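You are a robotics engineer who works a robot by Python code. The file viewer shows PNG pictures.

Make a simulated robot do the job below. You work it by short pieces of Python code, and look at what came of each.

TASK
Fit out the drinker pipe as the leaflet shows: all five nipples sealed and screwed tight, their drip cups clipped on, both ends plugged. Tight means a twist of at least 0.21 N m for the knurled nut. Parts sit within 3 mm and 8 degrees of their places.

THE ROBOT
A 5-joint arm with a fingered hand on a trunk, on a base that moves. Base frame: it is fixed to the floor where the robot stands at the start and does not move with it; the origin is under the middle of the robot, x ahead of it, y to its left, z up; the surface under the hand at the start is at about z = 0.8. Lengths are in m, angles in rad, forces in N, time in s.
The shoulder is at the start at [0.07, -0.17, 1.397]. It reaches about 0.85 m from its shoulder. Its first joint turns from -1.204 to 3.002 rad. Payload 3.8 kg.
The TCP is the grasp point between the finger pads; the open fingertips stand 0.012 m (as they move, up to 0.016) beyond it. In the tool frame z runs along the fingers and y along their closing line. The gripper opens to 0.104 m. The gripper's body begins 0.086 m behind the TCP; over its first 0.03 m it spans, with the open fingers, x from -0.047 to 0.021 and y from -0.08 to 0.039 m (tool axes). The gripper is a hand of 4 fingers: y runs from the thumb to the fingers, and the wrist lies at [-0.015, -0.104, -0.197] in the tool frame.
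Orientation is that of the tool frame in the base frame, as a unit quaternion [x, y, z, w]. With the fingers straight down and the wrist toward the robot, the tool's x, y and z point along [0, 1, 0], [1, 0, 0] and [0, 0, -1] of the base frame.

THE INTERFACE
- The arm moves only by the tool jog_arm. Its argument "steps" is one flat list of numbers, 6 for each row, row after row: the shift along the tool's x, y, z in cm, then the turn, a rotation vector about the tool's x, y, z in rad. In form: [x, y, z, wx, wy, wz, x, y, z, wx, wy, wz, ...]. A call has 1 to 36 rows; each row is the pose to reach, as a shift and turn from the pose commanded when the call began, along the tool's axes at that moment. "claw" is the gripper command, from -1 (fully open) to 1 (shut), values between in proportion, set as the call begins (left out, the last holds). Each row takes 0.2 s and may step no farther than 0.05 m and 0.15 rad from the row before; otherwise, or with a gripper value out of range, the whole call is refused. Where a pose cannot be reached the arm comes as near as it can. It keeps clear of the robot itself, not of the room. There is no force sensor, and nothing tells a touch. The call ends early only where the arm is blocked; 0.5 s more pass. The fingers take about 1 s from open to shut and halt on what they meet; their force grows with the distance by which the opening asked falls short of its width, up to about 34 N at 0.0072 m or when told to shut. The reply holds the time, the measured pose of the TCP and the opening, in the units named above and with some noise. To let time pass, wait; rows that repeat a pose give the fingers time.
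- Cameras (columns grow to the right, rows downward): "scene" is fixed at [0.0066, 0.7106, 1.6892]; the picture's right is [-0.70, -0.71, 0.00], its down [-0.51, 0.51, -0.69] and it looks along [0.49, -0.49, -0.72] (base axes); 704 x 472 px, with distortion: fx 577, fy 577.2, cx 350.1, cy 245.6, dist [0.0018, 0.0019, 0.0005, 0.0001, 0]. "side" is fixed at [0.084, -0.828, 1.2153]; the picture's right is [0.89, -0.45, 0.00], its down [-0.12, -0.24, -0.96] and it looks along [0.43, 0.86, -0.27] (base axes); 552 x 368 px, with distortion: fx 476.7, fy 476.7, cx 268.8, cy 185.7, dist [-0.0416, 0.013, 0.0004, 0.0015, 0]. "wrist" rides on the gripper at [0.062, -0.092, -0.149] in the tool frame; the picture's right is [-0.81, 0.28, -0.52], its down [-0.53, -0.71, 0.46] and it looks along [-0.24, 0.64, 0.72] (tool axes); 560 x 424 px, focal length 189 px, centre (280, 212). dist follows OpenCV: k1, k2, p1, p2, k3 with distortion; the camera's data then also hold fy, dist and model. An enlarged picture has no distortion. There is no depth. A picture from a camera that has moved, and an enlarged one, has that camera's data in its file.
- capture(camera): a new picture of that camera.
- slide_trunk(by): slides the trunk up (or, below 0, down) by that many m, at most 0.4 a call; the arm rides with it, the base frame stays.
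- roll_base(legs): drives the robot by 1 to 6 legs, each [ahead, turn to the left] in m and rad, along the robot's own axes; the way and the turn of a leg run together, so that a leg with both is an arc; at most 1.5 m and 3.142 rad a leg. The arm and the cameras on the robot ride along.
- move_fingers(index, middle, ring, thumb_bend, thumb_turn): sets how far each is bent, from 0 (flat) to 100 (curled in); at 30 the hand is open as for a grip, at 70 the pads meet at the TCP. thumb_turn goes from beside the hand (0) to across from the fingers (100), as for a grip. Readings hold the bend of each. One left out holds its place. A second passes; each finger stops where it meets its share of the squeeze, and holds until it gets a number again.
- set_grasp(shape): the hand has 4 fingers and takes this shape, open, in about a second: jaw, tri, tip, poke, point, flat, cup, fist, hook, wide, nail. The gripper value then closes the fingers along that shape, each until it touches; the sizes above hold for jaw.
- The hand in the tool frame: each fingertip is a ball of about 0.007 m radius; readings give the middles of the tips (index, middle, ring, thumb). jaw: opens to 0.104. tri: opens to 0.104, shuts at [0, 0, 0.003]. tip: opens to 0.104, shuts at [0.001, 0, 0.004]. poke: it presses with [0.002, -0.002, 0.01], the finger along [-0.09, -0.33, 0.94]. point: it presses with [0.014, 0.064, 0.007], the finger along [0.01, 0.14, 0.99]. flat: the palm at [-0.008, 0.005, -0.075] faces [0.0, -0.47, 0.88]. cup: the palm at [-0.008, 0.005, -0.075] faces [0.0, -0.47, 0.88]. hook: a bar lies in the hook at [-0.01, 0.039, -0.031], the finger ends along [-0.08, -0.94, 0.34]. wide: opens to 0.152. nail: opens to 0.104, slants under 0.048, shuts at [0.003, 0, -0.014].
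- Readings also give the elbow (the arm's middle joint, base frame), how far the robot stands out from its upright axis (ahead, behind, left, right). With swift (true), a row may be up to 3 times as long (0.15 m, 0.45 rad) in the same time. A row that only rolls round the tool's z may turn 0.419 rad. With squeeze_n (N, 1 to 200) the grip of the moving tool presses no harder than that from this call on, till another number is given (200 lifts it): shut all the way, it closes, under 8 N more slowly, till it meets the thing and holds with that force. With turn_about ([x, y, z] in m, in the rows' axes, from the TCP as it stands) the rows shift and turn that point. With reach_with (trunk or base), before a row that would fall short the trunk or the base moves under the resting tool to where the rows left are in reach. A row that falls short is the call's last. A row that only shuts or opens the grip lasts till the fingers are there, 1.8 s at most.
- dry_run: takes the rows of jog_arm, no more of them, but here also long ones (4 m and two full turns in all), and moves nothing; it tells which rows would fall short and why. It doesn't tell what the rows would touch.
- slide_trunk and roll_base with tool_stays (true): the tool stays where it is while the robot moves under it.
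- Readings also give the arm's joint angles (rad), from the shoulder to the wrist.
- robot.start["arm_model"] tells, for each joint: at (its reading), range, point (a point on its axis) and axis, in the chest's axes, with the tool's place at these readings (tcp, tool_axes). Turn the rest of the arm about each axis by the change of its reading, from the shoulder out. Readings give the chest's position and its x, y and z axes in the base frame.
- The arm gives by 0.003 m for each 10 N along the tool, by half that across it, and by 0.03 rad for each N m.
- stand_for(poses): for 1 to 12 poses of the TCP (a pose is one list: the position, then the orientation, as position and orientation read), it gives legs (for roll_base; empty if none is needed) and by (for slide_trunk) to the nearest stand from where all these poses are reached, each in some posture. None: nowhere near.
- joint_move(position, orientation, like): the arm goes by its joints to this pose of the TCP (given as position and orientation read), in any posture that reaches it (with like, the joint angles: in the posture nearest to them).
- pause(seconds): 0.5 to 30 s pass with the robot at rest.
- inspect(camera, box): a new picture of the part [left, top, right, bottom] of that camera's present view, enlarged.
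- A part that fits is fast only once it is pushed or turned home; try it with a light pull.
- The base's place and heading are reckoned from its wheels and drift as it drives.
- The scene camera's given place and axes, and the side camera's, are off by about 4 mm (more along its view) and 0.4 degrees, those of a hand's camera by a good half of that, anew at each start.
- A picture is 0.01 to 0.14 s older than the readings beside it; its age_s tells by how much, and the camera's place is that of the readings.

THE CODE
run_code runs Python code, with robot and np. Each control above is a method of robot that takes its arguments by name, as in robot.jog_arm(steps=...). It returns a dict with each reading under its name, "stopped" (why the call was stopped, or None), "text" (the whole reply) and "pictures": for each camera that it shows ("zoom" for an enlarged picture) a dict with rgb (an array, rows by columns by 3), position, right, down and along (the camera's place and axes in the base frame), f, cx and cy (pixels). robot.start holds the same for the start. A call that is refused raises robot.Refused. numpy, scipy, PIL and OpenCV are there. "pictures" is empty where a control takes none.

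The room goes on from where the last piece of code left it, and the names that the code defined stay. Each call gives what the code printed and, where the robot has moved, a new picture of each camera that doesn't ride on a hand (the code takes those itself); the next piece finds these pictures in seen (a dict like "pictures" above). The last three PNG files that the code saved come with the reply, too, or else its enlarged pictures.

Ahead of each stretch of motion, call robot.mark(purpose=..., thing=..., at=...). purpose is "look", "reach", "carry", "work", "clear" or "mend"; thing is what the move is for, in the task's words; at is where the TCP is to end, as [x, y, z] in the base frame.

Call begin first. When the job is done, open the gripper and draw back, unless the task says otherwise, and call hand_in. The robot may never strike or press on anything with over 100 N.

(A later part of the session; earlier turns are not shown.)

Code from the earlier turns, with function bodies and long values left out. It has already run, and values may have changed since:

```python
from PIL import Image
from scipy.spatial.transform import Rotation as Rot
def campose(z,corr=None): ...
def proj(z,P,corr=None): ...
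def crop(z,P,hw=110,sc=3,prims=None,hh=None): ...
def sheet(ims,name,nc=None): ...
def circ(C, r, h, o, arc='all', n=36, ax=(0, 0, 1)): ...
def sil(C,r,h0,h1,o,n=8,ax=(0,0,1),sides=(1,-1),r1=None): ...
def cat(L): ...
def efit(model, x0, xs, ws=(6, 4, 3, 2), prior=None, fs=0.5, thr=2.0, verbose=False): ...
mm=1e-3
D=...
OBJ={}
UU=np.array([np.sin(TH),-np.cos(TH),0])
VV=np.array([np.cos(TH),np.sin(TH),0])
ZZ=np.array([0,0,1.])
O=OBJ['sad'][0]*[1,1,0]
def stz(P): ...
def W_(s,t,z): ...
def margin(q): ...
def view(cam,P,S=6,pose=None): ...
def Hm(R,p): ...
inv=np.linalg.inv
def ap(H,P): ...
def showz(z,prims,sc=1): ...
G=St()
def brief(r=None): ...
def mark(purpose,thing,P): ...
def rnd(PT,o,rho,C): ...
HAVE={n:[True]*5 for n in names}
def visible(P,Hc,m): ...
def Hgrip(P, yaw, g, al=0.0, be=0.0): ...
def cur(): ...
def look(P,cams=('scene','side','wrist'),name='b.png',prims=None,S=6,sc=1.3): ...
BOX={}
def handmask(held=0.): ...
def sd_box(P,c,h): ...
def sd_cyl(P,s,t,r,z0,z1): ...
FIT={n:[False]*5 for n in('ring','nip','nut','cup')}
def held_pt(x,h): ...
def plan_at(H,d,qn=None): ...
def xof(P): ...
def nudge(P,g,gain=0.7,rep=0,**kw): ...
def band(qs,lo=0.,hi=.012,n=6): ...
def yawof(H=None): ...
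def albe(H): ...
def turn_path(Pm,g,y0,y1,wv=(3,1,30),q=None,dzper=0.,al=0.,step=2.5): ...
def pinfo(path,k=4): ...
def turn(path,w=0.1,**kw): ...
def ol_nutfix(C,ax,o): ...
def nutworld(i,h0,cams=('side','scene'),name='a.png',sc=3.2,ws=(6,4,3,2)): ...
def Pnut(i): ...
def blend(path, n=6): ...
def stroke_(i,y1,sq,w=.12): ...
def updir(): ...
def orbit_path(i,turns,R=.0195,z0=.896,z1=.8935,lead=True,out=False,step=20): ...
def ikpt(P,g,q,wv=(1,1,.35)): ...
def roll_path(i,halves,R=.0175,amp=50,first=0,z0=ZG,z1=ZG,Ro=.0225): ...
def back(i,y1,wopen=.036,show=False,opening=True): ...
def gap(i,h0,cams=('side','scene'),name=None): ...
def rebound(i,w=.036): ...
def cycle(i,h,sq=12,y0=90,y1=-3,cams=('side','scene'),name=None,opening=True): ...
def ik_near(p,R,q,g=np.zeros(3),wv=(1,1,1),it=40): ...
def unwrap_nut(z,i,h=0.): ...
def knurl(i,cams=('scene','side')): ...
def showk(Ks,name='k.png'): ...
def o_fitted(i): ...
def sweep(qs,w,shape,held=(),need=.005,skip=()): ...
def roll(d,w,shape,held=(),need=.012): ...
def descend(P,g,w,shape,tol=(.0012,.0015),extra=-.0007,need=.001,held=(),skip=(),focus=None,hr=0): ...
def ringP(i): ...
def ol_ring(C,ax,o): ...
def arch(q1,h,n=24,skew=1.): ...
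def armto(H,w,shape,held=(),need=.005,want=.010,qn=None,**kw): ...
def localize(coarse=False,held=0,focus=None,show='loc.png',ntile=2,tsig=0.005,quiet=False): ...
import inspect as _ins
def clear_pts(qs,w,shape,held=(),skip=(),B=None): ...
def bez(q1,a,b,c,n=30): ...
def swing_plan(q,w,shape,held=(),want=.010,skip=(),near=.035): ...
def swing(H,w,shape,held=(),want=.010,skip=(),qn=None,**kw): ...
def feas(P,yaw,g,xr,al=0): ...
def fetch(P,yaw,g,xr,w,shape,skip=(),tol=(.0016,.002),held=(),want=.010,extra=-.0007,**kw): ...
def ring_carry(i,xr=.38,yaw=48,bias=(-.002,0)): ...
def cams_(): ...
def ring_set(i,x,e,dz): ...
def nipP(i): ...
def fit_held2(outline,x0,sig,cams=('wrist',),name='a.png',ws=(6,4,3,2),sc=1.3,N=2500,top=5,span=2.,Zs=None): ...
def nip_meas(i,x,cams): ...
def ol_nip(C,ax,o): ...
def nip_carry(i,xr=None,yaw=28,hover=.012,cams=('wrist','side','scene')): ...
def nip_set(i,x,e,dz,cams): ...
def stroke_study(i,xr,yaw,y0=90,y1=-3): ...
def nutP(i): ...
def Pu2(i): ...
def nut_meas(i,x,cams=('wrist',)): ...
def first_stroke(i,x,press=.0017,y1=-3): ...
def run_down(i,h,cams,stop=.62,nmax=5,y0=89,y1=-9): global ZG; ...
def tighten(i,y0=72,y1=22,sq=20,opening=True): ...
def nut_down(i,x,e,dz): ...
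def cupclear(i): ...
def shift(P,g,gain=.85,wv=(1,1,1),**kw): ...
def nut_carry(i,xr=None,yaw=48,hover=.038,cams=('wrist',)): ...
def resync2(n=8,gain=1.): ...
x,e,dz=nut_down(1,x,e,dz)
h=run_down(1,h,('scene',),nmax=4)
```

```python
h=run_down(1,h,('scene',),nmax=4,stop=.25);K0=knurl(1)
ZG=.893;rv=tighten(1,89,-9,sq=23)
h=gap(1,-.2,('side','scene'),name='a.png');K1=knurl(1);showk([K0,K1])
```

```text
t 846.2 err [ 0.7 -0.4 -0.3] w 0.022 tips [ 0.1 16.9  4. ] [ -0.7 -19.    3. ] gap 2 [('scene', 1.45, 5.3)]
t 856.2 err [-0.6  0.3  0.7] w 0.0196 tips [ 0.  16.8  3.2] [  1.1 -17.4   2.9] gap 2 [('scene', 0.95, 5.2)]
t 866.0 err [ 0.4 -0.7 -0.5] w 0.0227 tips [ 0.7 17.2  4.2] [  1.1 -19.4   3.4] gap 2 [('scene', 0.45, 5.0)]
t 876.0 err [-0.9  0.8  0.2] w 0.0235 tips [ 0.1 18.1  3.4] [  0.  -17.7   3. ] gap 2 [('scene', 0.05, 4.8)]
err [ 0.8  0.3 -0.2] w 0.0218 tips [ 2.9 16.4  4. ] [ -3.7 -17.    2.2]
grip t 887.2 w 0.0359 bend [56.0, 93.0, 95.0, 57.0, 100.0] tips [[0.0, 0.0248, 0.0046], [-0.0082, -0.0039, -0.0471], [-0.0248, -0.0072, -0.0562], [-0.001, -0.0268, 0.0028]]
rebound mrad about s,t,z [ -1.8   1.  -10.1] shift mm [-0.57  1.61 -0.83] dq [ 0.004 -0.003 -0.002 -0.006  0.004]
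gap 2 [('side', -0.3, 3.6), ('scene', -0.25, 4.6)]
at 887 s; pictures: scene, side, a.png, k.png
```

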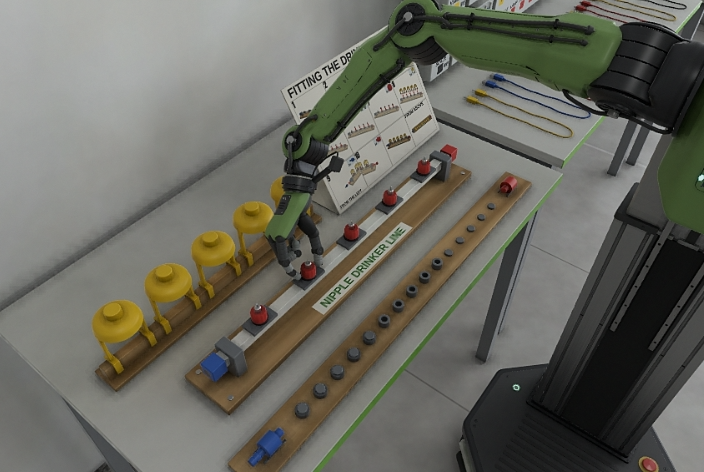

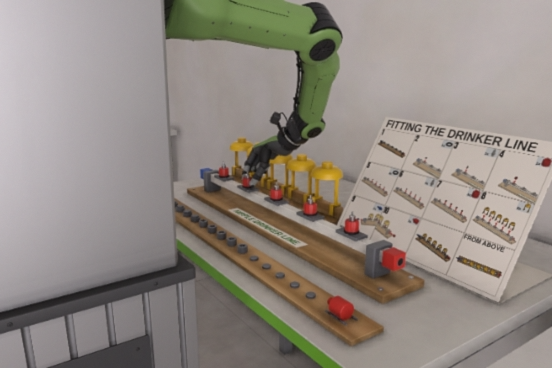

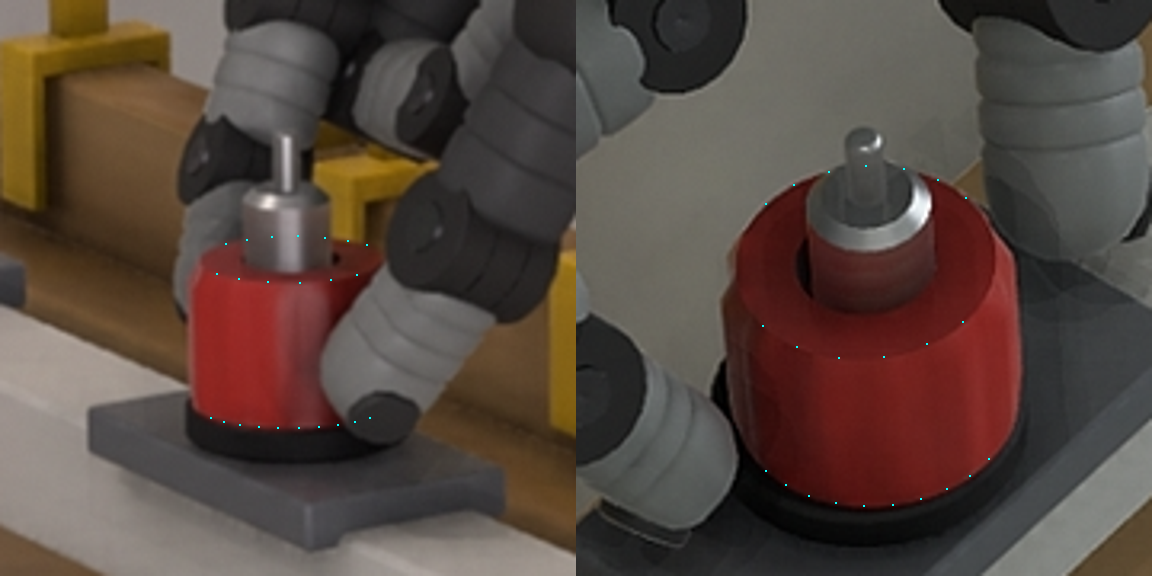

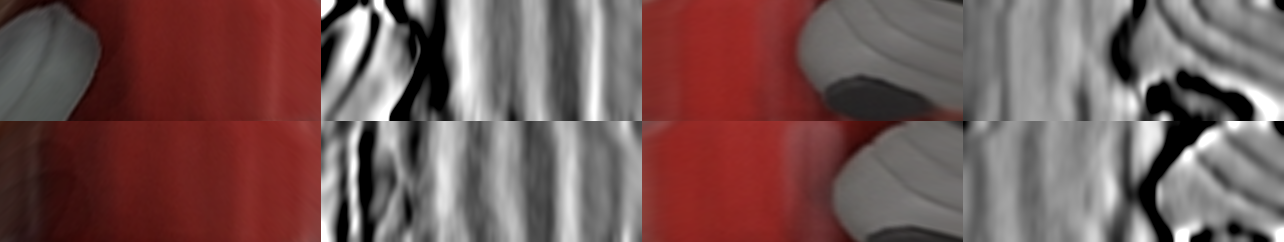

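```python
rv=tighten(1,62,20,sq=24,opening=False)
h=gap(1,-.2,('side','scene'),name='a.png');K2=knurl(1);showk([K0,K1,K2]);FIT['nut'][1]=True;brief()
```

```text
err [ 0.7 -0.8  1.5] w 0.0184 tips [ 3.8 16.   4.2] [ -9.6 -15.4   1.4]
grip t 894.5 w 0.0364 bend [55.0, 93.0, 95.0, 56.0, 100.0] tips [[0.0011, 0.0262, 0.0045], [-0.0091, -0.0035, -0.0486], [-0.0255, -0.0072, -0.0543], [-0.0001, -0.0261, 0.003]]
rebound mrad about s,t,z [ 2.8  2.2 -9. ] shift mm [-1.35  1.49 -0.09] dq [ 0.002 -0.002 -0.002 -0.007  0.003]
gap 2 [('side', -0.3, 4.1), ('scene', -0.35, 3.9)]
t 894.5 dq [ 0.001 -0.     0.003 -0.005  0.   ] dpose(tool) mm [ 0.3  1.9 -0.2] mrad [-0.5 -1.  -0.3] chest [0.091, -0.1558, 1.2946] cz 1.2940 w 0.0364 bend [55.0, 93.0, 95.0, 56.0, 100.0]
at 895 s; pictures: scene, side, a.png, k.png
```

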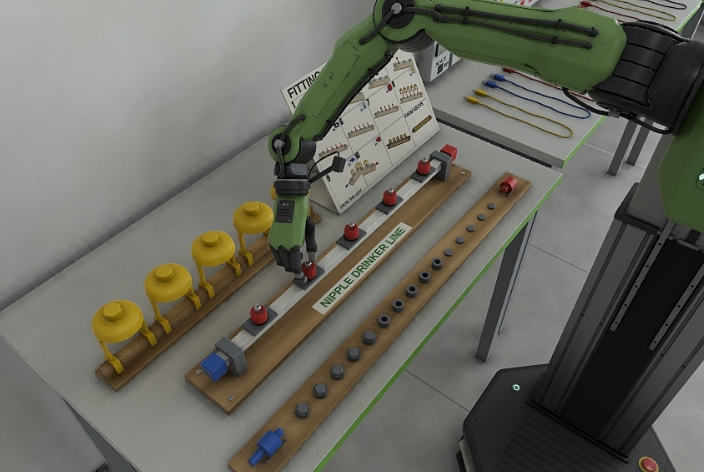

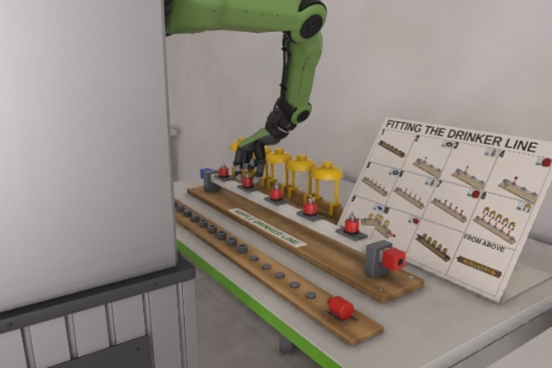

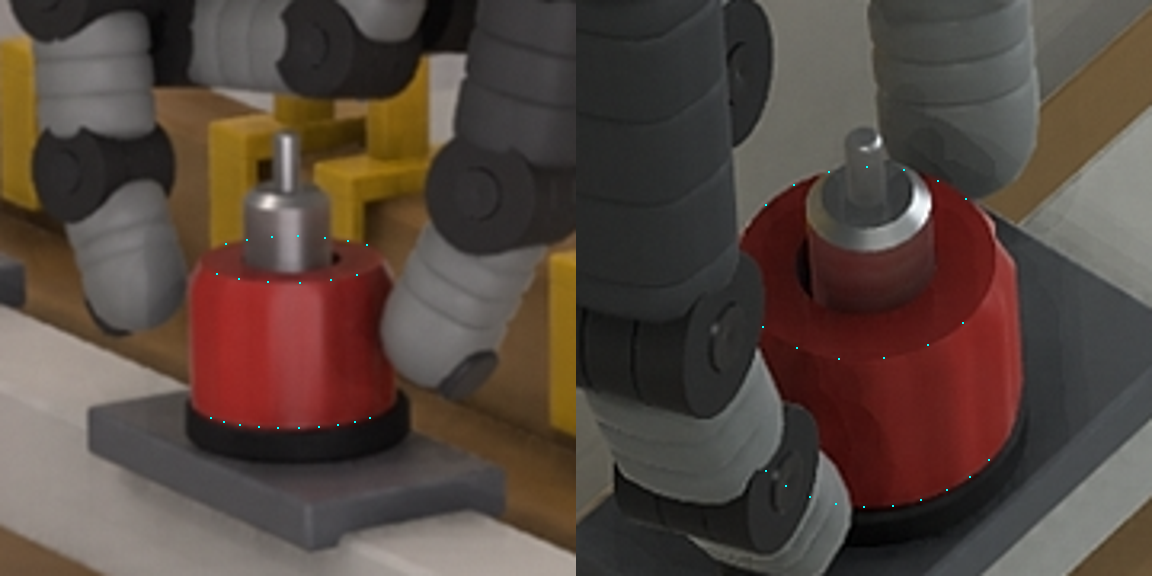

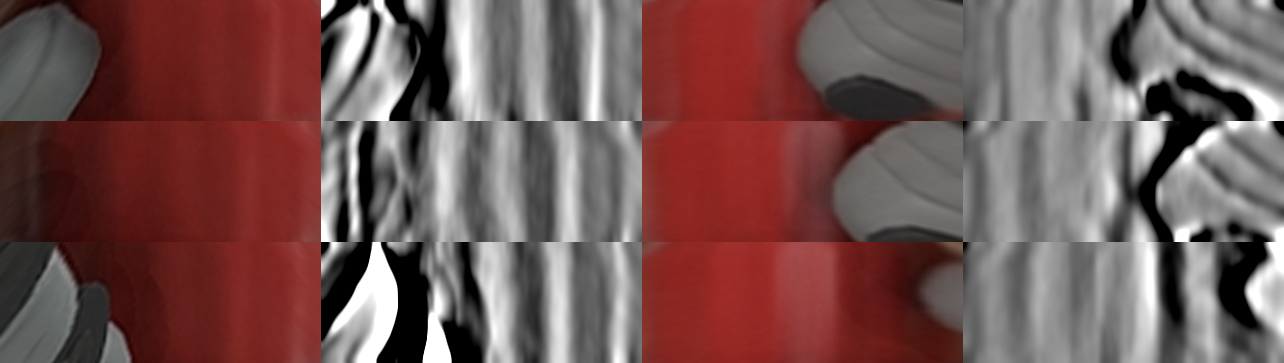

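```python
print(D['cup']);print([np.round(stz(c),4) for c in OBJ['cup']])
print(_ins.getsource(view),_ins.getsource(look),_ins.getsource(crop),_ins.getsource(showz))
Z1=view('scene',OBJ['cup'][0]-[0,0,.065],5);Z2=view('side',OBJ['cup'][4]-[0,0,.065],5);Z3=view('scene',OBJ['cup'][2]-[0,0,.065],5)
Image.fromarray(Z1['rgb']).resize((1408,944),Image.BICUBIC).save('a.png');Image.fromarray(Z2['rgb']).resize((1380,920),Image.BICUBIC).save('b.png')
```

```text
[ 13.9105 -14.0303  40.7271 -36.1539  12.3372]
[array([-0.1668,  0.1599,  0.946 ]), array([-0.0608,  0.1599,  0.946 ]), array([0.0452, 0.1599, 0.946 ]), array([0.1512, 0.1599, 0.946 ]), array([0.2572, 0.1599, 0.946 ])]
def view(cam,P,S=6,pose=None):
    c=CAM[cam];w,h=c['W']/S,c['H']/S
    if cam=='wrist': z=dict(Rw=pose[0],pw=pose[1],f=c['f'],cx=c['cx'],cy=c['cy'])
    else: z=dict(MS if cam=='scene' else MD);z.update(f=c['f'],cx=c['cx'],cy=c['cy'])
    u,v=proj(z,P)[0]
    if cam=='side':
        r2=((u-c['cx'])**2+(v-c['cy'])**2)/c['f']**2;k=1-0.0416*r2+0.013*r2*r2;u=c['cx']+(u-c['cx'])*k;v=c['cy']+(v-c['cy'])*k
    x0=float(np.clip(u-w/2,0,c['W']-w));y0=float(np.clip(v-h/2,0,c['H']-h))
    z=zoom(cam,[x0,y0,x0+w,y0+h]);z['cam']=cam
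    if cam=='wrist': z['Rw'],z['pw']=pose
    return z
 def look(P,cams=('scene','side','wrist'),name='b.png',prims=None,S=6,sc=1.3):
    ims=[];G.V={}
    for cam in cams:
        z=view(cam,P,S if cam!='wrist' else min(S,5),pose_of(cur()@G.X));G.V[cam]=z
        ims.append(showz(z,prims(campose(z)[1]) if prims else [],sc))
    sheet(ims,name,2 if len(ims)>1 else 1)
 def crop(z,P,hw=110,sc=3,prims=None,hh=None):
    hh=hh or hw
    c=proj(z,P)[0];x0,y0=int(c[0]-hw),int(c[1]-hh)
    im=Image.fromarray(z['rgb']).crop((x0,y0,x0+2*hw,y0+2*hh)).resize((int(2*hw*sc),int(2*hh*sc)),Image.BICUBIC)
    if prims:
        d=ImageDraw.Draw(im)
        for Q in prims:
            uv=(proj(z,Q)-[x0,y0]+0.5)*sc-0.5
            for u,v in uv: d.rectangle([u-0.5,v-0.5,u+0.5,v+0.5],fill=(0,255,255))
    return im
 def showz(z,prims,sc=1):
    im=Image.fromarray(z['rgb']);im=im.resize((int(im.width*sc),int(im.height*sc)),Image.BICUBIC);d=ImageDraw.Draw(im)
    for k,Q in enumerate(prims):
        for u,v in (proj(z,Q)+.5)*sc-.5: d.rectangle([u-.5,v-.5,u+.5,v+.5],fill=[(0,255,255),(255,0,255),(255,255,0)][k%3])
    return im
at 895 s; pictures: a.png, b.png
```

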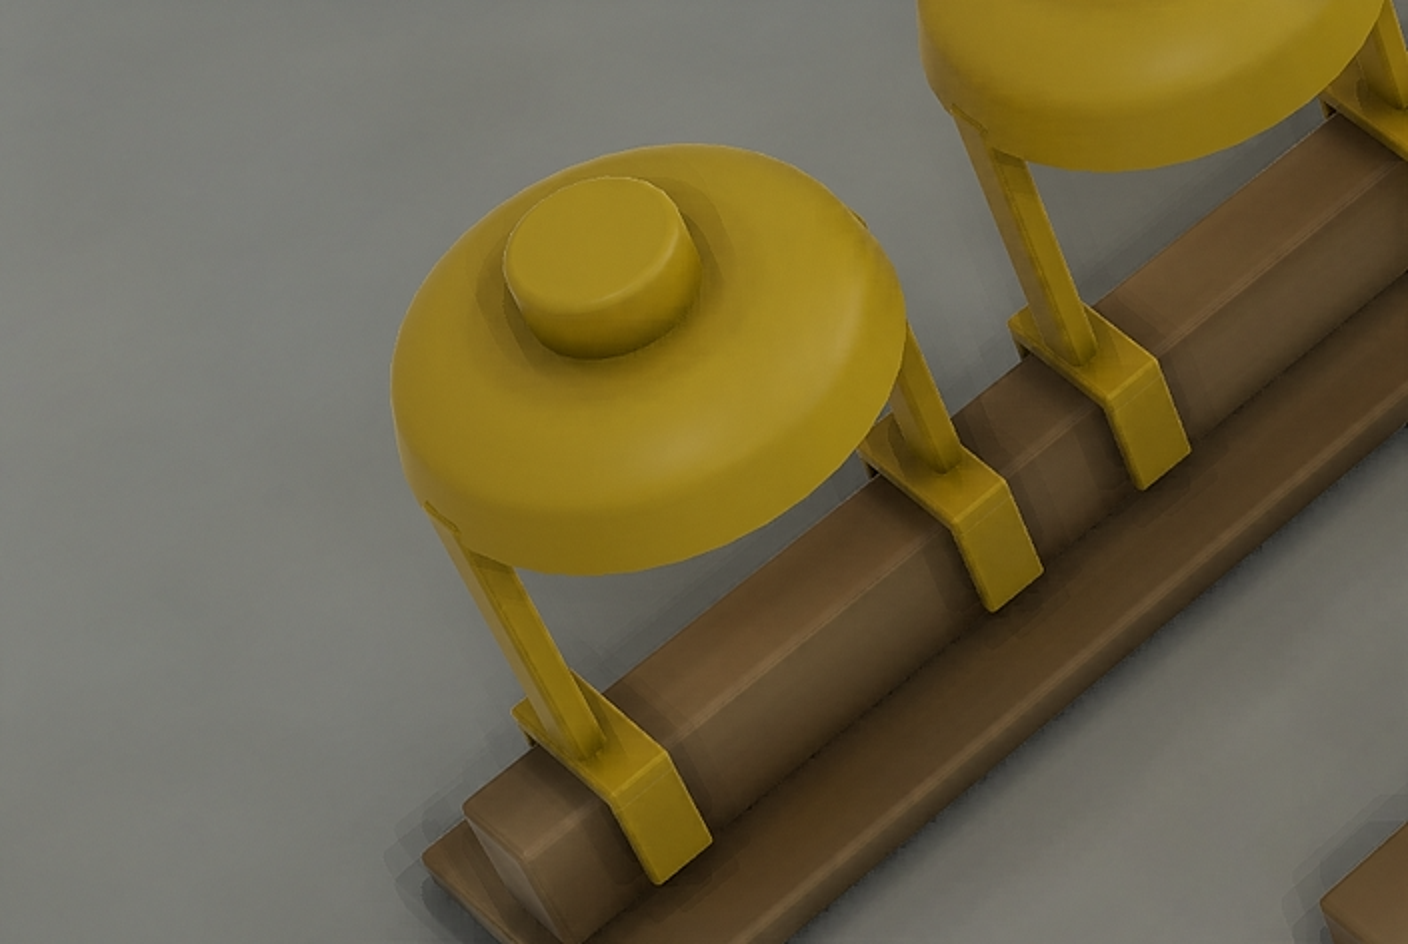

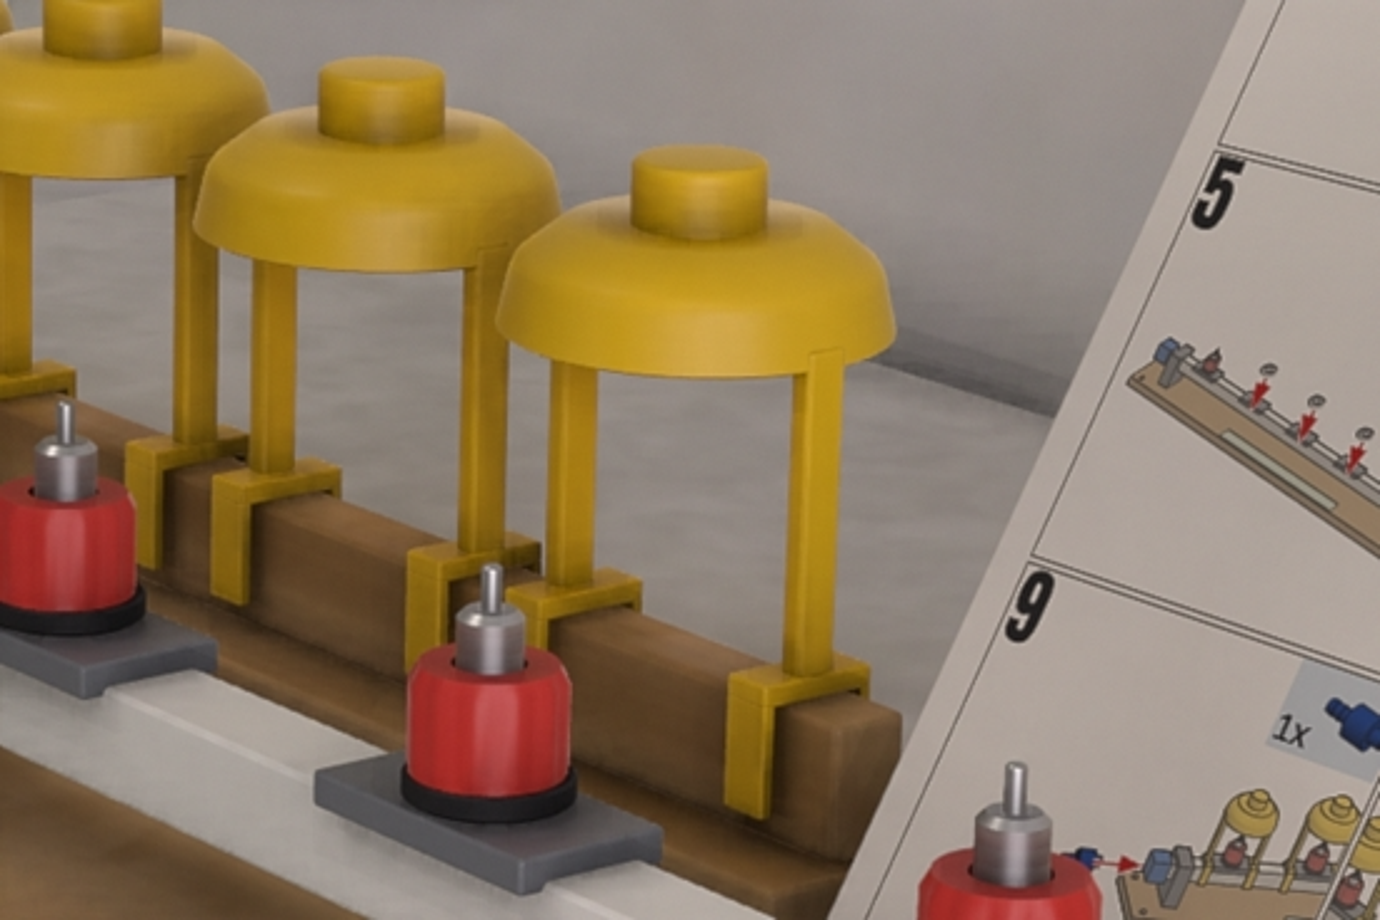

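```python
def cp(i,s,t,z): return OBJ['cup'][i]+s*UU+t*VV+z*ZZ
obs=[(Z1,2,0,(-1,-1,-1,0),(612,800)),(Z1,2,0,(-1,1,-1,0),(667,757)),(Z1,2,0,(-1,-1,-1,1),(656,884)),(Z1,2,0,(-1,1,-1,1),(712,841)),(Z1,2,0,(-1,-1,1,0),(513,711)),
(Z1,2,0,(1,-1,-1,0),(950,523)),(Z1,2,0,(1,1,-1,0),(1004,482)),(Z1,2,0,(1,-1,-1,1),(992,611)),(Z1,2,0,(1,1,-1,1),(1043,570)),(Z1,2,0,(1,-1,1,0),(860,449)),
(Z2,2.5,4,(1,-1,-1,0),(727,675)),(Z2,2.5,4,(1,-1,-1,1),(724,807)),(Z2,2.5,4,(1,1,-1,1),(757,819)),(Z2,2.5,4,(1,1,1,0),(869,664)),(Z2,2.5,3,(-1,-1,-1,0),(213,476)),(Z2,2.5,3,(-1,-1,-1,1),(211,592)),(Z2,2.5,3,(-1,1,1,0),(341,468))]
def rs_(y):
    a,w,b,h1,h2=y
    return np.concatenate([(proj(z,cp(i,k[0]*a+k[1]*w,k[2]*b,-(h2 if k[3] else h1)))[0]+.5)*sc-.5-np.array(uv) for z,sc,i,k,uv in obs])
from scipy.optimize import least_squares as LS
r=LS(rs_,[.038,.005,.015,.1,.128],x_scale=.001);print(np.round(r.x/mm,2),np.round(r.fun,1))
def onplane(z,uv,sc,n,c):
    P=LS(lambda p:np.r_[(proj(z,W_(*p))[0]+.5)*sc-.5-np.array(uv),1e4*(p[n]-c)],[0,.16,.83],x_scale=.001).x;return np.round(P,4)
a,w,b,h1,h2=r.x
print('leg inner bottom',onplane(Z2,(769,814),2.5,0,.2572+a+w),'leg inner top',onplane(Z2,(774,708),2.5,0,.2572+a+w),'back inner',onplane(Z2,(861,690),2.5,0,.2572+a+w))
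def rb(y):
    s0,s1,hw,zt=y
    L=[(Z1,2,(s0,.16+hw,zt),(464,808)),(Z1,2,(s0,.16-hw,zt),(524,858)),(Z2,2.5,(s1,.16+hw,zt),(902,714)),(Z2,2.5,(s1,.16-hw,zt),(820,733))]
    return np.concatenate([(proj(z,W_(*p))[0]+.5)*sc-.5-np.array(uv) for z,sc,p,uv in L])
r2=LS(rb,[-.22,.31,.011,.84],x_scale=.001);print(np.round(r2.x,4),np.round(r2.fun,1))
```

```text
[ 35.85   5.59  14.01 100.55 127.87] [-1.2 -2.4 -1.2 -3.7  1.8 -0.1 -0.5 -1.  -1.1 -0.1  2.7 -0.5 -0.4 -0.4 -0.6 -0.2 -1.8  0.1 -6.5 -6.6  1.6  3.2 -0.2 -1.4  3.   1.6  0.2  5.  -0.2  2.   0.2
  1.1  0.   2.6]
leg inner bottom [0.2986 0.1482 0.8191] leg inner top [0.2986 0.1484 0.8417] back inner [0.2986 0.1719 0.8413]
[-0.2237  0.3119  0.0094  0.8399] [-3.  -4.6  2.8  4.2 -6.2  1.6  6.1 -1.2]
at 895 s; pictures: none, as the robot has not moved
```

```python
CUP=dict(a=.036,w=.0058,b=.0142,h1=.1005,h2=.1279,hb=.1045)
gC=np.array([.0002,0,.0035])
def cupP(i): return OBJ['cup'][i]-[0,0,.006]
def cupF(i): return OBJ['sad'][i]*[1,1,0]+[0,0,.9755-.006]
def feas2(P,yaw,g,xr,al=0):
    r=plan_at(Hgrip(P,yaw,g,al),xof(P)-xr)
    return '      --       ' if r is None else '%.2f %.3f %5.2f'%(margin(r[0]),G.cz+r[1],r[0][3])
Y=(-20,-10,0,10,20,30,40)
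print('       ',*['%15d'%y for y in Y],sep='|')
for xr in(.1,.15,.2,.25,.3,.35,.4,.43): print('rack %.2f'%xr,*[feas2(cupP(2),y,gC,xr) for y in Y],sep='|')
for xr in(.1,.15,.2,.25,.3,.35,.4): print('pipe %.2f'%xr,*[feas2(cupF(2),y,gC,xr) for y in Y],sep='|')
print(G.cz,robot.start.keys())
```

```text
|            -20|            -10|              0|             10|             20|             30|             40
rack 0.10|0.31 1.465  0.61|0.27 1.441  0.77|0.23 1.413  0.93|0.19 1.383  1.10|0.14 1.351  1.26|0.09 1.317  1.42|0.04 1.279  1.59
rack 0.15|0.29 1.451  0.50|0.26 1.430  0.66|0.23 1.405  0.83|0.19 1.377  1.00|0.16 1.347  1.17|0.11 1.313  1.35|0.07 1.275  1.53
rack 0.20|0.26 1.430  0.40|0.25 1.412  0.58|0.23 1.389  0.76|0.20 1.363  0.93|0.17 1.332  1.12|0.14 1.297  1.30|0.10 1.256  1.50
rack 0.25|0.23 1.402  0.34|0.24 1.386  0.52|0.23 1.365  0.70|0.21 1.339  0.89|0.19 1.307  1.09|0.17 1.269  1.29|0.14 1.217  1.52
rack 0.30|0.21 1.370  0.31|0.22 1.355  0.49|0.22 1.334  0.68|0.22 1.306  0.88|0.21 1.270  1.09|0.20 1.222  1.33|      --       
rack 0.35|0.18 1.335  0.31|0.21 1.318  0.49|0.22 1.293  0.69|0.23 1.261  0.90|0.23 1.214  1.15|      --       |      --       
rack 0.40|0.14 1.295  0.35|0.19 1.272  0.54|0.22 1.241  0.75|0.24 1.193  1.00|      --       |      --       |      --       
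rack 0.43|0.12 1.269  0.40|0.18 1.239  0.59|0.22 1.198  0.82|0.26 1.108  1.18|      --       |      --       |      --       
pipe 0.10|      --       |0.33 1.601  0.34|0.23 1.573  0.42|0.15 1.550  0.51|0.09 1.528  0.61|      --       |      --       
pipe 0.15|0.41 1.607  0.11|0.31 1.578  0.19|0.23 1.555  0.30|0.17 1.534  0.41|0.11 1.516  0.52|0.05 1.499  0.63|      --       
pipe 0.20|0.36 1.566 -0.06|0.29 1.546  0.07|0.23 1.529  0.20|0.18 1.513  0.33|0.13 1.498  0.45|0.08 1.482  0.57|      --       
pipe 0.25|0.30 1.518 -0.19|0.27 1.510 -0.04|0.23 1.499  0.11|0.19 1.487  0.26|0.15 1.474  0.40|0.12 1.461  0.54|0.08 1.447  0.66
pipe 0.30|0.25 1.471 -0.28|0.24 1.470 -0.11|0.23 1.465  0.05|0.20 1.457  0.21|0.18 1.446  0.37|0.15 1.433  0.52|0.12 1.420  0.66
pipe 0.35|0.20 1.431 -0.31|0.22 1.432 -0.14|0.22 1.429  0.03|0.22 1.422  0.19|0.20 1.412  0.36|0.18 1.399  0.52|0.16 1.385  0.67
pipe 0.40|0.15 1.399 -0.29|0.20 1.395 -0.13|0.22 1.391  0.04|0.23 1.383  0.21|0.23 1.372  0.38|0.22 1.357  0.55|0.21 1.340  0.72
1.294025051517253 dict_keys(['stopped', 'text', 'time', 'position', 'orientation', 'grip_width', 'shape', 'bend', 'fingertips', 'joint angles', 'elbow', 'trunk travel left (down, up)', 'robot x, y, heading', 'stands out', 'chest position', 'chest axes', 'pictures', 'arm_model', "joints allow a turn about the tool's z of"])
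at 895 s; pictures: none, as the robot has not moved
```

```python
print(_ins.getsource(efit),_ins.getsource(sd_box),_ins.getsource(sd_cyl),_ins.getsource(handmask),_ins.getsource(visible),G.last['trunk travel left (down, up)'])
RT=np.c_[UU,VV,ZZ]
def Hcup(P,rv=(0,0,0)): return Hm(RT@Rot.from_rotvec(rv).as_matrix(),np.asarray(P,float))
CG=np.array([.036,.0058,.0142,.1005,.1279,.1045,.0117,.0035,.0035,.0407,.0362])
def cup_boxes(g):
    a,w,b,h1,h2,hb,bi,ls,lt=g[:9];B=[]
    for sg in(-1,1):
        B+=[((sg*a,0,-(h1+hb)/2),(w,b,(hb-h1)/2)),((sg*a,0,-(h1+.032)/2),(ls,lt,(h1-.032)/2))]
        for st in(-1,1): B.append(((sg*a,st*(b+bi)/2,-(h1+h2)/2),(w,(b-bi)/2,(h2-h1)/2)))
    return B
def sd_cup(P,g):
    d=np.minimum.reduce([sd_box(P,c,h) for c,h in cup_boxes(g)]+[sd_cyl(P,0,0,.0139,-.015,0),sd_cyl(P,0,0,.0400,-.0360,-.031),sd_cyl(P,0,0,.037,-.032,-.023),sd_cyl(P,0,0,.029,-.024,-.018)]);return d
def ebox(c,h,o,step=.003,rho=.0005):
    c=np.array(c,float);h=np.array(h,float);d=o-c;P=[];T=[];E=np.eye(3)
    for k in range(3):
        i,j=[a for a in range(3) if a!=k];n=int(np.clip(round((2*h[k]-.003)/step)+1,0,10)) if NE.get('n') is None else None
        n=NE.setdefault((len(NE['k']),k),n)
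        if n<2: continue
        for si in(1,-1):
            for sj in(1,-1):
                if (d[i]*si>h[i])!=(d[j]*sj>h[j]):
                    p=c+si*(h[i]-rho)*E[i]+sj*(h[j]-rho)*E[j]+np.outer(np.linspace(-1,1,n)*(h[k]-.0015),E[k]);pt=rnd((p,np.tile(E[k],(n,1))),o,rho,c);P.append(pt[0]);T.append(pt[1])
    NE['k'].append(0);return (np.vstack(P),np.vstack(T)) if P else (np.zeros((0,3)),np.zeros((0,3)))
NE={'k':[]}
def cup_local(ol,g,ol0=None):
    NE['k']=[];Q=[ebox(c,h,ol) for c,h in cup_boxes(g)]
    return cat(Q+[circ(np.zeros(3),g[9],-g[10],ol,(-80,80),30),sil(np.zeros(3),.0139,-.003,-.011,ol,4)])
def occl(P,o,sdf,L=.16):
    u=o-P;u/=np.linalg.norm(u,axis=1)[:,None];ds=np.r_[np.arange(.001,.03,.001),np.arange(.03,L,.002)]
    X=(P[:,None]+u[:,None]*ds[None,:,None]).reshape(-1,3);return sdf(X).reshape(len(P),-1).min(1)<-.0003
def stzv(P): return np.c_[(P-O)@UU,(P-O)@VV,P[:,2]]
def sd_world(Pw,skip=()):
    P=stzv(Pw);L=[sd_box(P,[.044,.16,.82],[.268,.0105,.0205]),sd_box(P,[.26,0,.8598],[.36,.011,.011])]
    for i in range(5):
        L+=[sd_box(P,[.13*i,0,.8721],[.0292,.0161,.0035]),sd_cyl(P,.13*i,0,.0145,.875,.9005),sd_cyl(P,.13*i,0,.0055,.875,.917)]
        if HAVE['cup'][i] and ('T',i) not in skip: L.append(sd_cup(P-stz(OBJ['cup'][i]),CG))
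        if FIT['cup'][i] and ('F',i) not in skip: L.append(sd_cup(P-[.13*i,0,.9755],CG))
    for n in('brL','brR','skL','skR'): L.append(sd_box(P,BOX[n][0][:3],BOX[n][0][3:6]))
    return np.minimum.reduce(L)
def cup_keep(z,H,g,skip=(),hand=None):
    o=campose(z)[1];Hi=inv(H);P,T=cup_local(ap(Hi,o),g);Pw=ap(H,P);u=proj(z,Pw);hh,ww=z['rgb'].shape[:2]
    k=(u[:,0]>6)&(u[:,0]<ww-6)&(u[:,1]>6)&(u[:,1]<hh-6)&(sd_cup(P,g)>-.0003)&~occl(P,ap(Hi,o),lambda X:sd_cup(X,g))&~occl(Pw,o,lambda X:sd_world(X,skip),L=.3)
    if hand is not None:
        Hs=hand;Ht=cur();C=ap(Ht,Hs[:,:3]);uu=o-Pw;uu/=np.linalg.norm(uu,axis=1)[:,None];tt=np.clip(np.einsum('pk,psk->ps',uu,C[None]-Pw[:,None]),0,np.linalg.norm(o-Pw,axis=1)[:,None]-.03)
        k&=(np.linalg.norm(Pw[:,None]+uu[:,None]*tt[...,None]-C[None],axis=2)-Hs[None,:,3]).min(1)>.001
    return k
ZC=[(Z1,0),(Z2,4),(Z2,3),(Z3,2),(view('scene',OBJ['cup'][1]-[0,0,.075],6),1),(view('side',OBJ['cup'][4]-[0,0,.075],6),4)]
KC=[cup_keep(z,Hcup(OBJ['cup'][i]),CG,skip=(('T',i),)) for z,i in ZC]
def m1(g):
    L=[]
    for (z,i),k in zip(ZC,KC):
        H=Hcup(OBJ['cup'][i]);P,T=cup_local(ap(inv(H),campose(z)[1]),g);L.append((z,ap(H,P)[k],(T@H[:3,:3].T)[k]))
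    return L,None
g,inf=efit(m1,CG,mm,ws=(5,4,3,2),prior=lambda g:(g-CG)/.002);print(np.round(g/mm,2),np.round(inf['sd']/mm,2),inf['inl'],inf['n'])
L=m1(g)[0];sheet([showz(L[0][0],[L[0][1]],1.6)],'a.png',1);sheet([showz(L[5][0],[L[5][1]],2.2)],'b.png',1)
```

```text
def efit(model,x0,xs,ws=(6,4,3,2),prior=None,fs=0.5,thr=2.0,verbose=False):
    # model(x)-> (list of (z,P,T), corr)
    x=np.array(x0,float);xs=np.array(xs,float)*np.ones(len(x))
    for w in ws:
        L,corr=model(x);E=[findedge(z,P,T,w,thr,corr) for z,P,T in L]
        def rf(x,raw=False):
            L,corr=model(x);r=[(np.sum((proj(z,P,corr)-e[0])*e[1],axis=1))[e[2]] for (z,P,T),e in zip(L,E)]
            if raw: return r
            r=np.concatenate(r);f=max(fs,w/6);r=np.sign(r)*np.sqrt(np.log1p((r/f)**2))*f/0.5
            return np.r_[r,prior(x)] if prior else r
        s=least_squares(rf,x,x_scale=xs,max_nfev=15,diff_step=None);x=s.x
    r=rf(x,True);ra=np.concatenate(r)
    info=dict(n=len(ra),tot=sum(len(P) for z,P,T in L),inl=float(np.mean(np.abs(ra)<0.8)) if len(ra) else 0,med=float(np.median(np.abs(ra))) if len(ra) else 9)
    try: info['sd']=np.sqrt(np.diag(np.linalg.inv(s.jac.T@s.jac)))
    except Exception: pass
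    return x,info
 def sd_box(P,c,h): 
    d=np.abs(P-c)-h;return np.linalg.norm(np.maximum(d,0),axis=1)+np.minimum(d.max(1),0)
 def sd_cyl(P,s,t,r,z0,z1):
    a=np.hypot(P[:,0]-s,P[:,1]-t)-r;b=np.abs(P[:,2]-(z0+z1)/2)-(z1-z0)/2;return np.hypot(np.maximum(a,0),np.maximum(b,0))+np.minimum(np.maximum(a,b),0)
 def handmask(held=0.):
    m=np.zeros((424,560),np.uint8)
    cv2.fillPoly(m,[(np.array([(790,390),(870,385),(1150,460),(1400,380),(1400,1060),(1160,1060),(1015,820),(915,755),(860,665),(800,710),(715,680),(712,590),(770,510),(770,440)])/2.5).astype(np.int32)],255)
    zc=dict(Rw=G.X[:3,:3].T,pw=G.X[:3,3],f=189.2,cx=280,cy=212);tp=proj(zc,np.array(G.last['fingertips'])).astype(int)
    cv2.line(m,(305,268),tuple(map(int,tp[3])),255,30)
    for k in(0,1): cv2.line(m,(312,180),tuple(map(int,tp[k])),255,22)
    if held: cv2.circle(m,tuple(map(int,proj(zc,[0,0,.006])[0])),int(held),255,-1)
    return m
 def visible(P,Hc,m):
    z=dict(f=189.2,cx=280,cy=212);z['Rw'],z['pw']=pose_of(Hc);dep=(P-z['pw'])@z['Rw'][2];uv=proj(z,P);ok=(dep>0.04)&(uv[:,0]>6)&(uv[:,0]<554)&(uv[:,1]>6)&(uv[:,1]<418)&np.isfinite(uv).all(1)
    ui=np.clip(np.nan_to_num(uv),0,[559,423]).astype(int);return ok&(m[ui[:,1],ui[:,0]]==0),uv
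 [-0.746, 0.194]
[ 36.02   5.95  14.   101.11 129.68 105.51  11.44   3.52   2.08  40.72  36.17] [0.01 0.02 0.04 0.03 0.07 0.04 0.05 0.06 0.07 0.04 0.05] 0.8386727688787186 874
at 895 s; pictures: a.png, b.png
```

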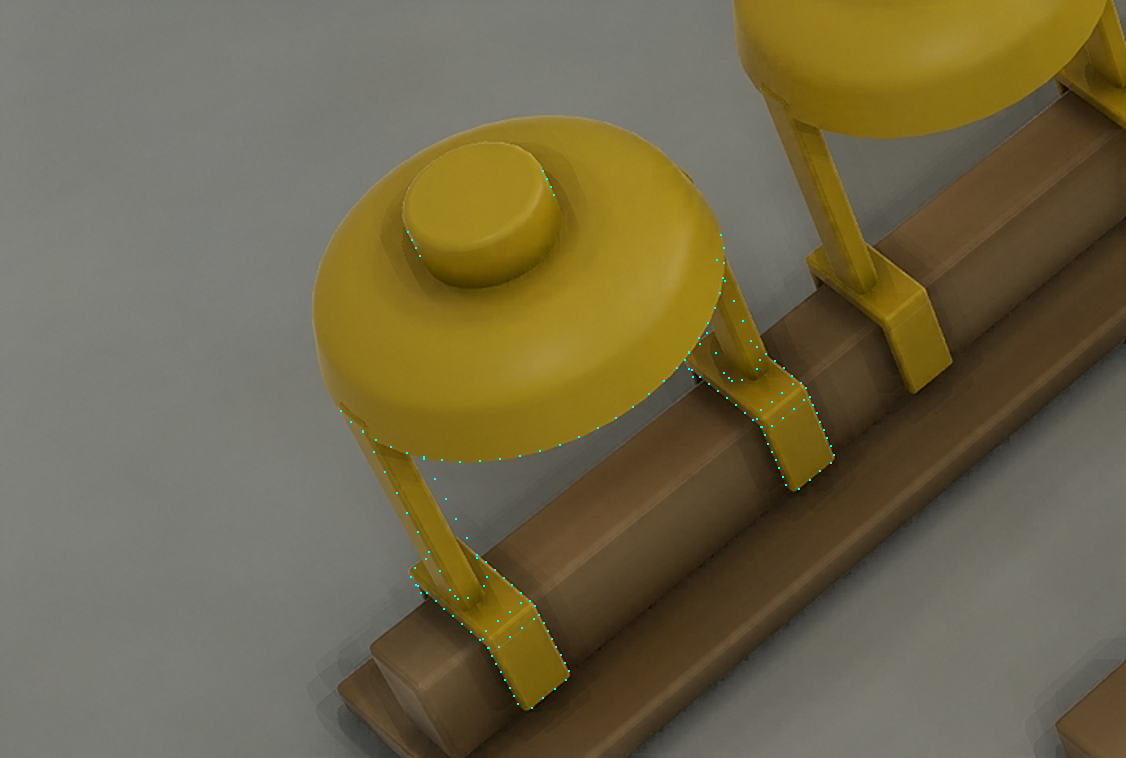

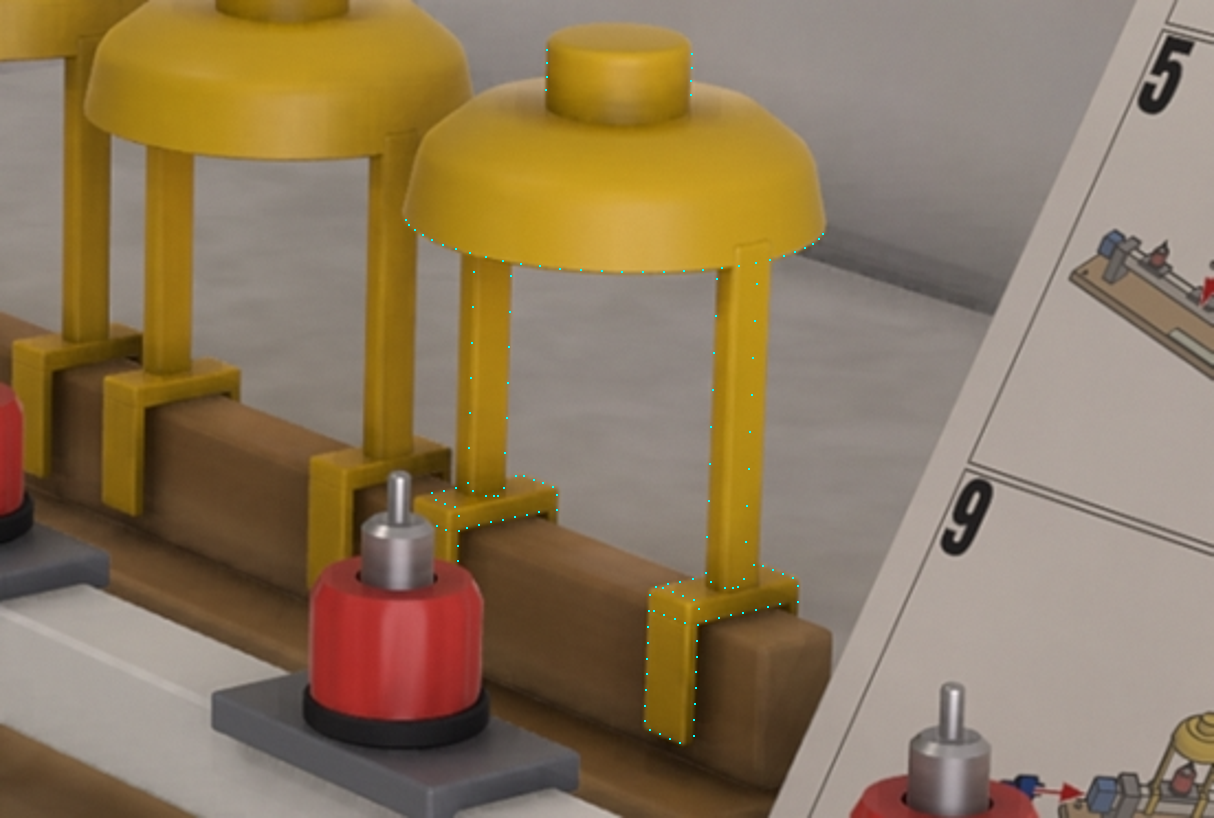

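```python
CG=np.r_[g[:7],.002,.004,g[9:],.038]
def cup_boxes(g):
    a,w,b,h1,h2,hb,bi,ls,lt=g[:9];B=[]
    for sg in(-1,1):
        B+=[((sg*a,0,-(h1+hb)/2),(w,b,(hb-h1)/2)),((sg*g[11],0,-(h1+.032)/2),(ls,lt,(h1-.032)/2))]
        for st in(-1,1): B.append(((sg*a,st*(b+bi)/2,-(h1+h2)/2),(w,(b-bi)/2,(h2-h1)/2)))
    return B
def cup_keep(z,H,g,skip=(),hand=None):
    o=campose(z)[1];Hi=inv(H);ol=ap(Hi,o);P,T=cup_local(ol,g);Pw=ap(H,P);u=proj(z,Pw);hh,ww=z['rgb'].shape[:2]
    k=(u[:,0]>6)&(u[:,0]<ww-6)&(u[:,1]>6)&(u[:,1]<hh-6)&(sd_cup(P,g)>-.0003)&~occl(P,ol,lambda X:sd_cup(X,g))&~occl(Pw,o,lambda X:sd_world(X,skip),L=.3)
    d=P-ol;d/=np.linalg.norm(d,axis=1)[:,None];n=np.cross(T,d);n/=np.linalg.norm(n,axis=1)[:,None];ds=np.arange(-.004,.03,.0007)
    hit=lambda Q:np.minimum.reduce([sd_box((Q[:,None]+d[:,None]*ds[None,:,None]).reshape(-1,3),c,h) for c,h in cup_boxes(g)]).reshape(len(Q),-1).min(1)<0
    k&=~(hit(P+.0009*n)&hit(P-.0009*n))
    if hand is not None:
        Hs=hand;Ht=cur();C=ap(Ht,Hs[:,:3]);uu=o-Pw;uu/=np.linalg.norm(uu,axis=1)[:,None];tt=np.clip(np.einsum('pk,psk->ps',uu,C[None]-Pw[:,None]),0,np.linalg.norm(o-Pw,axis=1)[:,None]-.05)
        k&=(np.linalg.norm(Pw[:,None]+uu[:,None]*tt[...,None]-C[None],axis=2)-Hs[None,:,3]).min(1)>.001
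    return k
for it in range(2):
    for k_ in list(NE):
        if k_!='k': del NE[k_]
    KC=[cup_keep(z,Hcup(OBJ['cup'][i]),CG,skip=(('T',i),)) for z,i in ZC]
    g,inf=efit(m1,CG,mm,ws=(7,5,3,2),prior=lambda g:(g-CG)/.002);print(np.round(g/mm,2),np.round(inf['sd']/mm,2),inf['inl'],inf['n']);CG=g
L=m1(g)[0];sheet([showz(L[0][0],[L[0][1]],1.3),showz(L[5][0],[L[5][1]],1.65)],'a.png',2)
z=view('side',cp(4,.036,0,-.118),6);crop(z,cp(4,.036,0,-.118),50,8).save('b.png')
```

```text
[ 36.     5.94  13.99 101.07 129.7  105.53  11.39   2.66   4.38  40.7   36.19  38.09] [0.02 0.02 0.04 0.03 0.07 0.06 0.06 0.05 0.07 0.04 0.05 0.03] 0.8968553459119497 795
[ 36.     5.93  14.   101.08 129.69 105.53  11.39   2.69   4.36  40.7   36.19  38.1 ] [0.02 0.02 0.04 0.03 0.07 0.06 0.06 0.05 0.07 0.04 0.05 0.03] 0.8960709759188846 789
at 895 s; pictures: a.png, b.png
```

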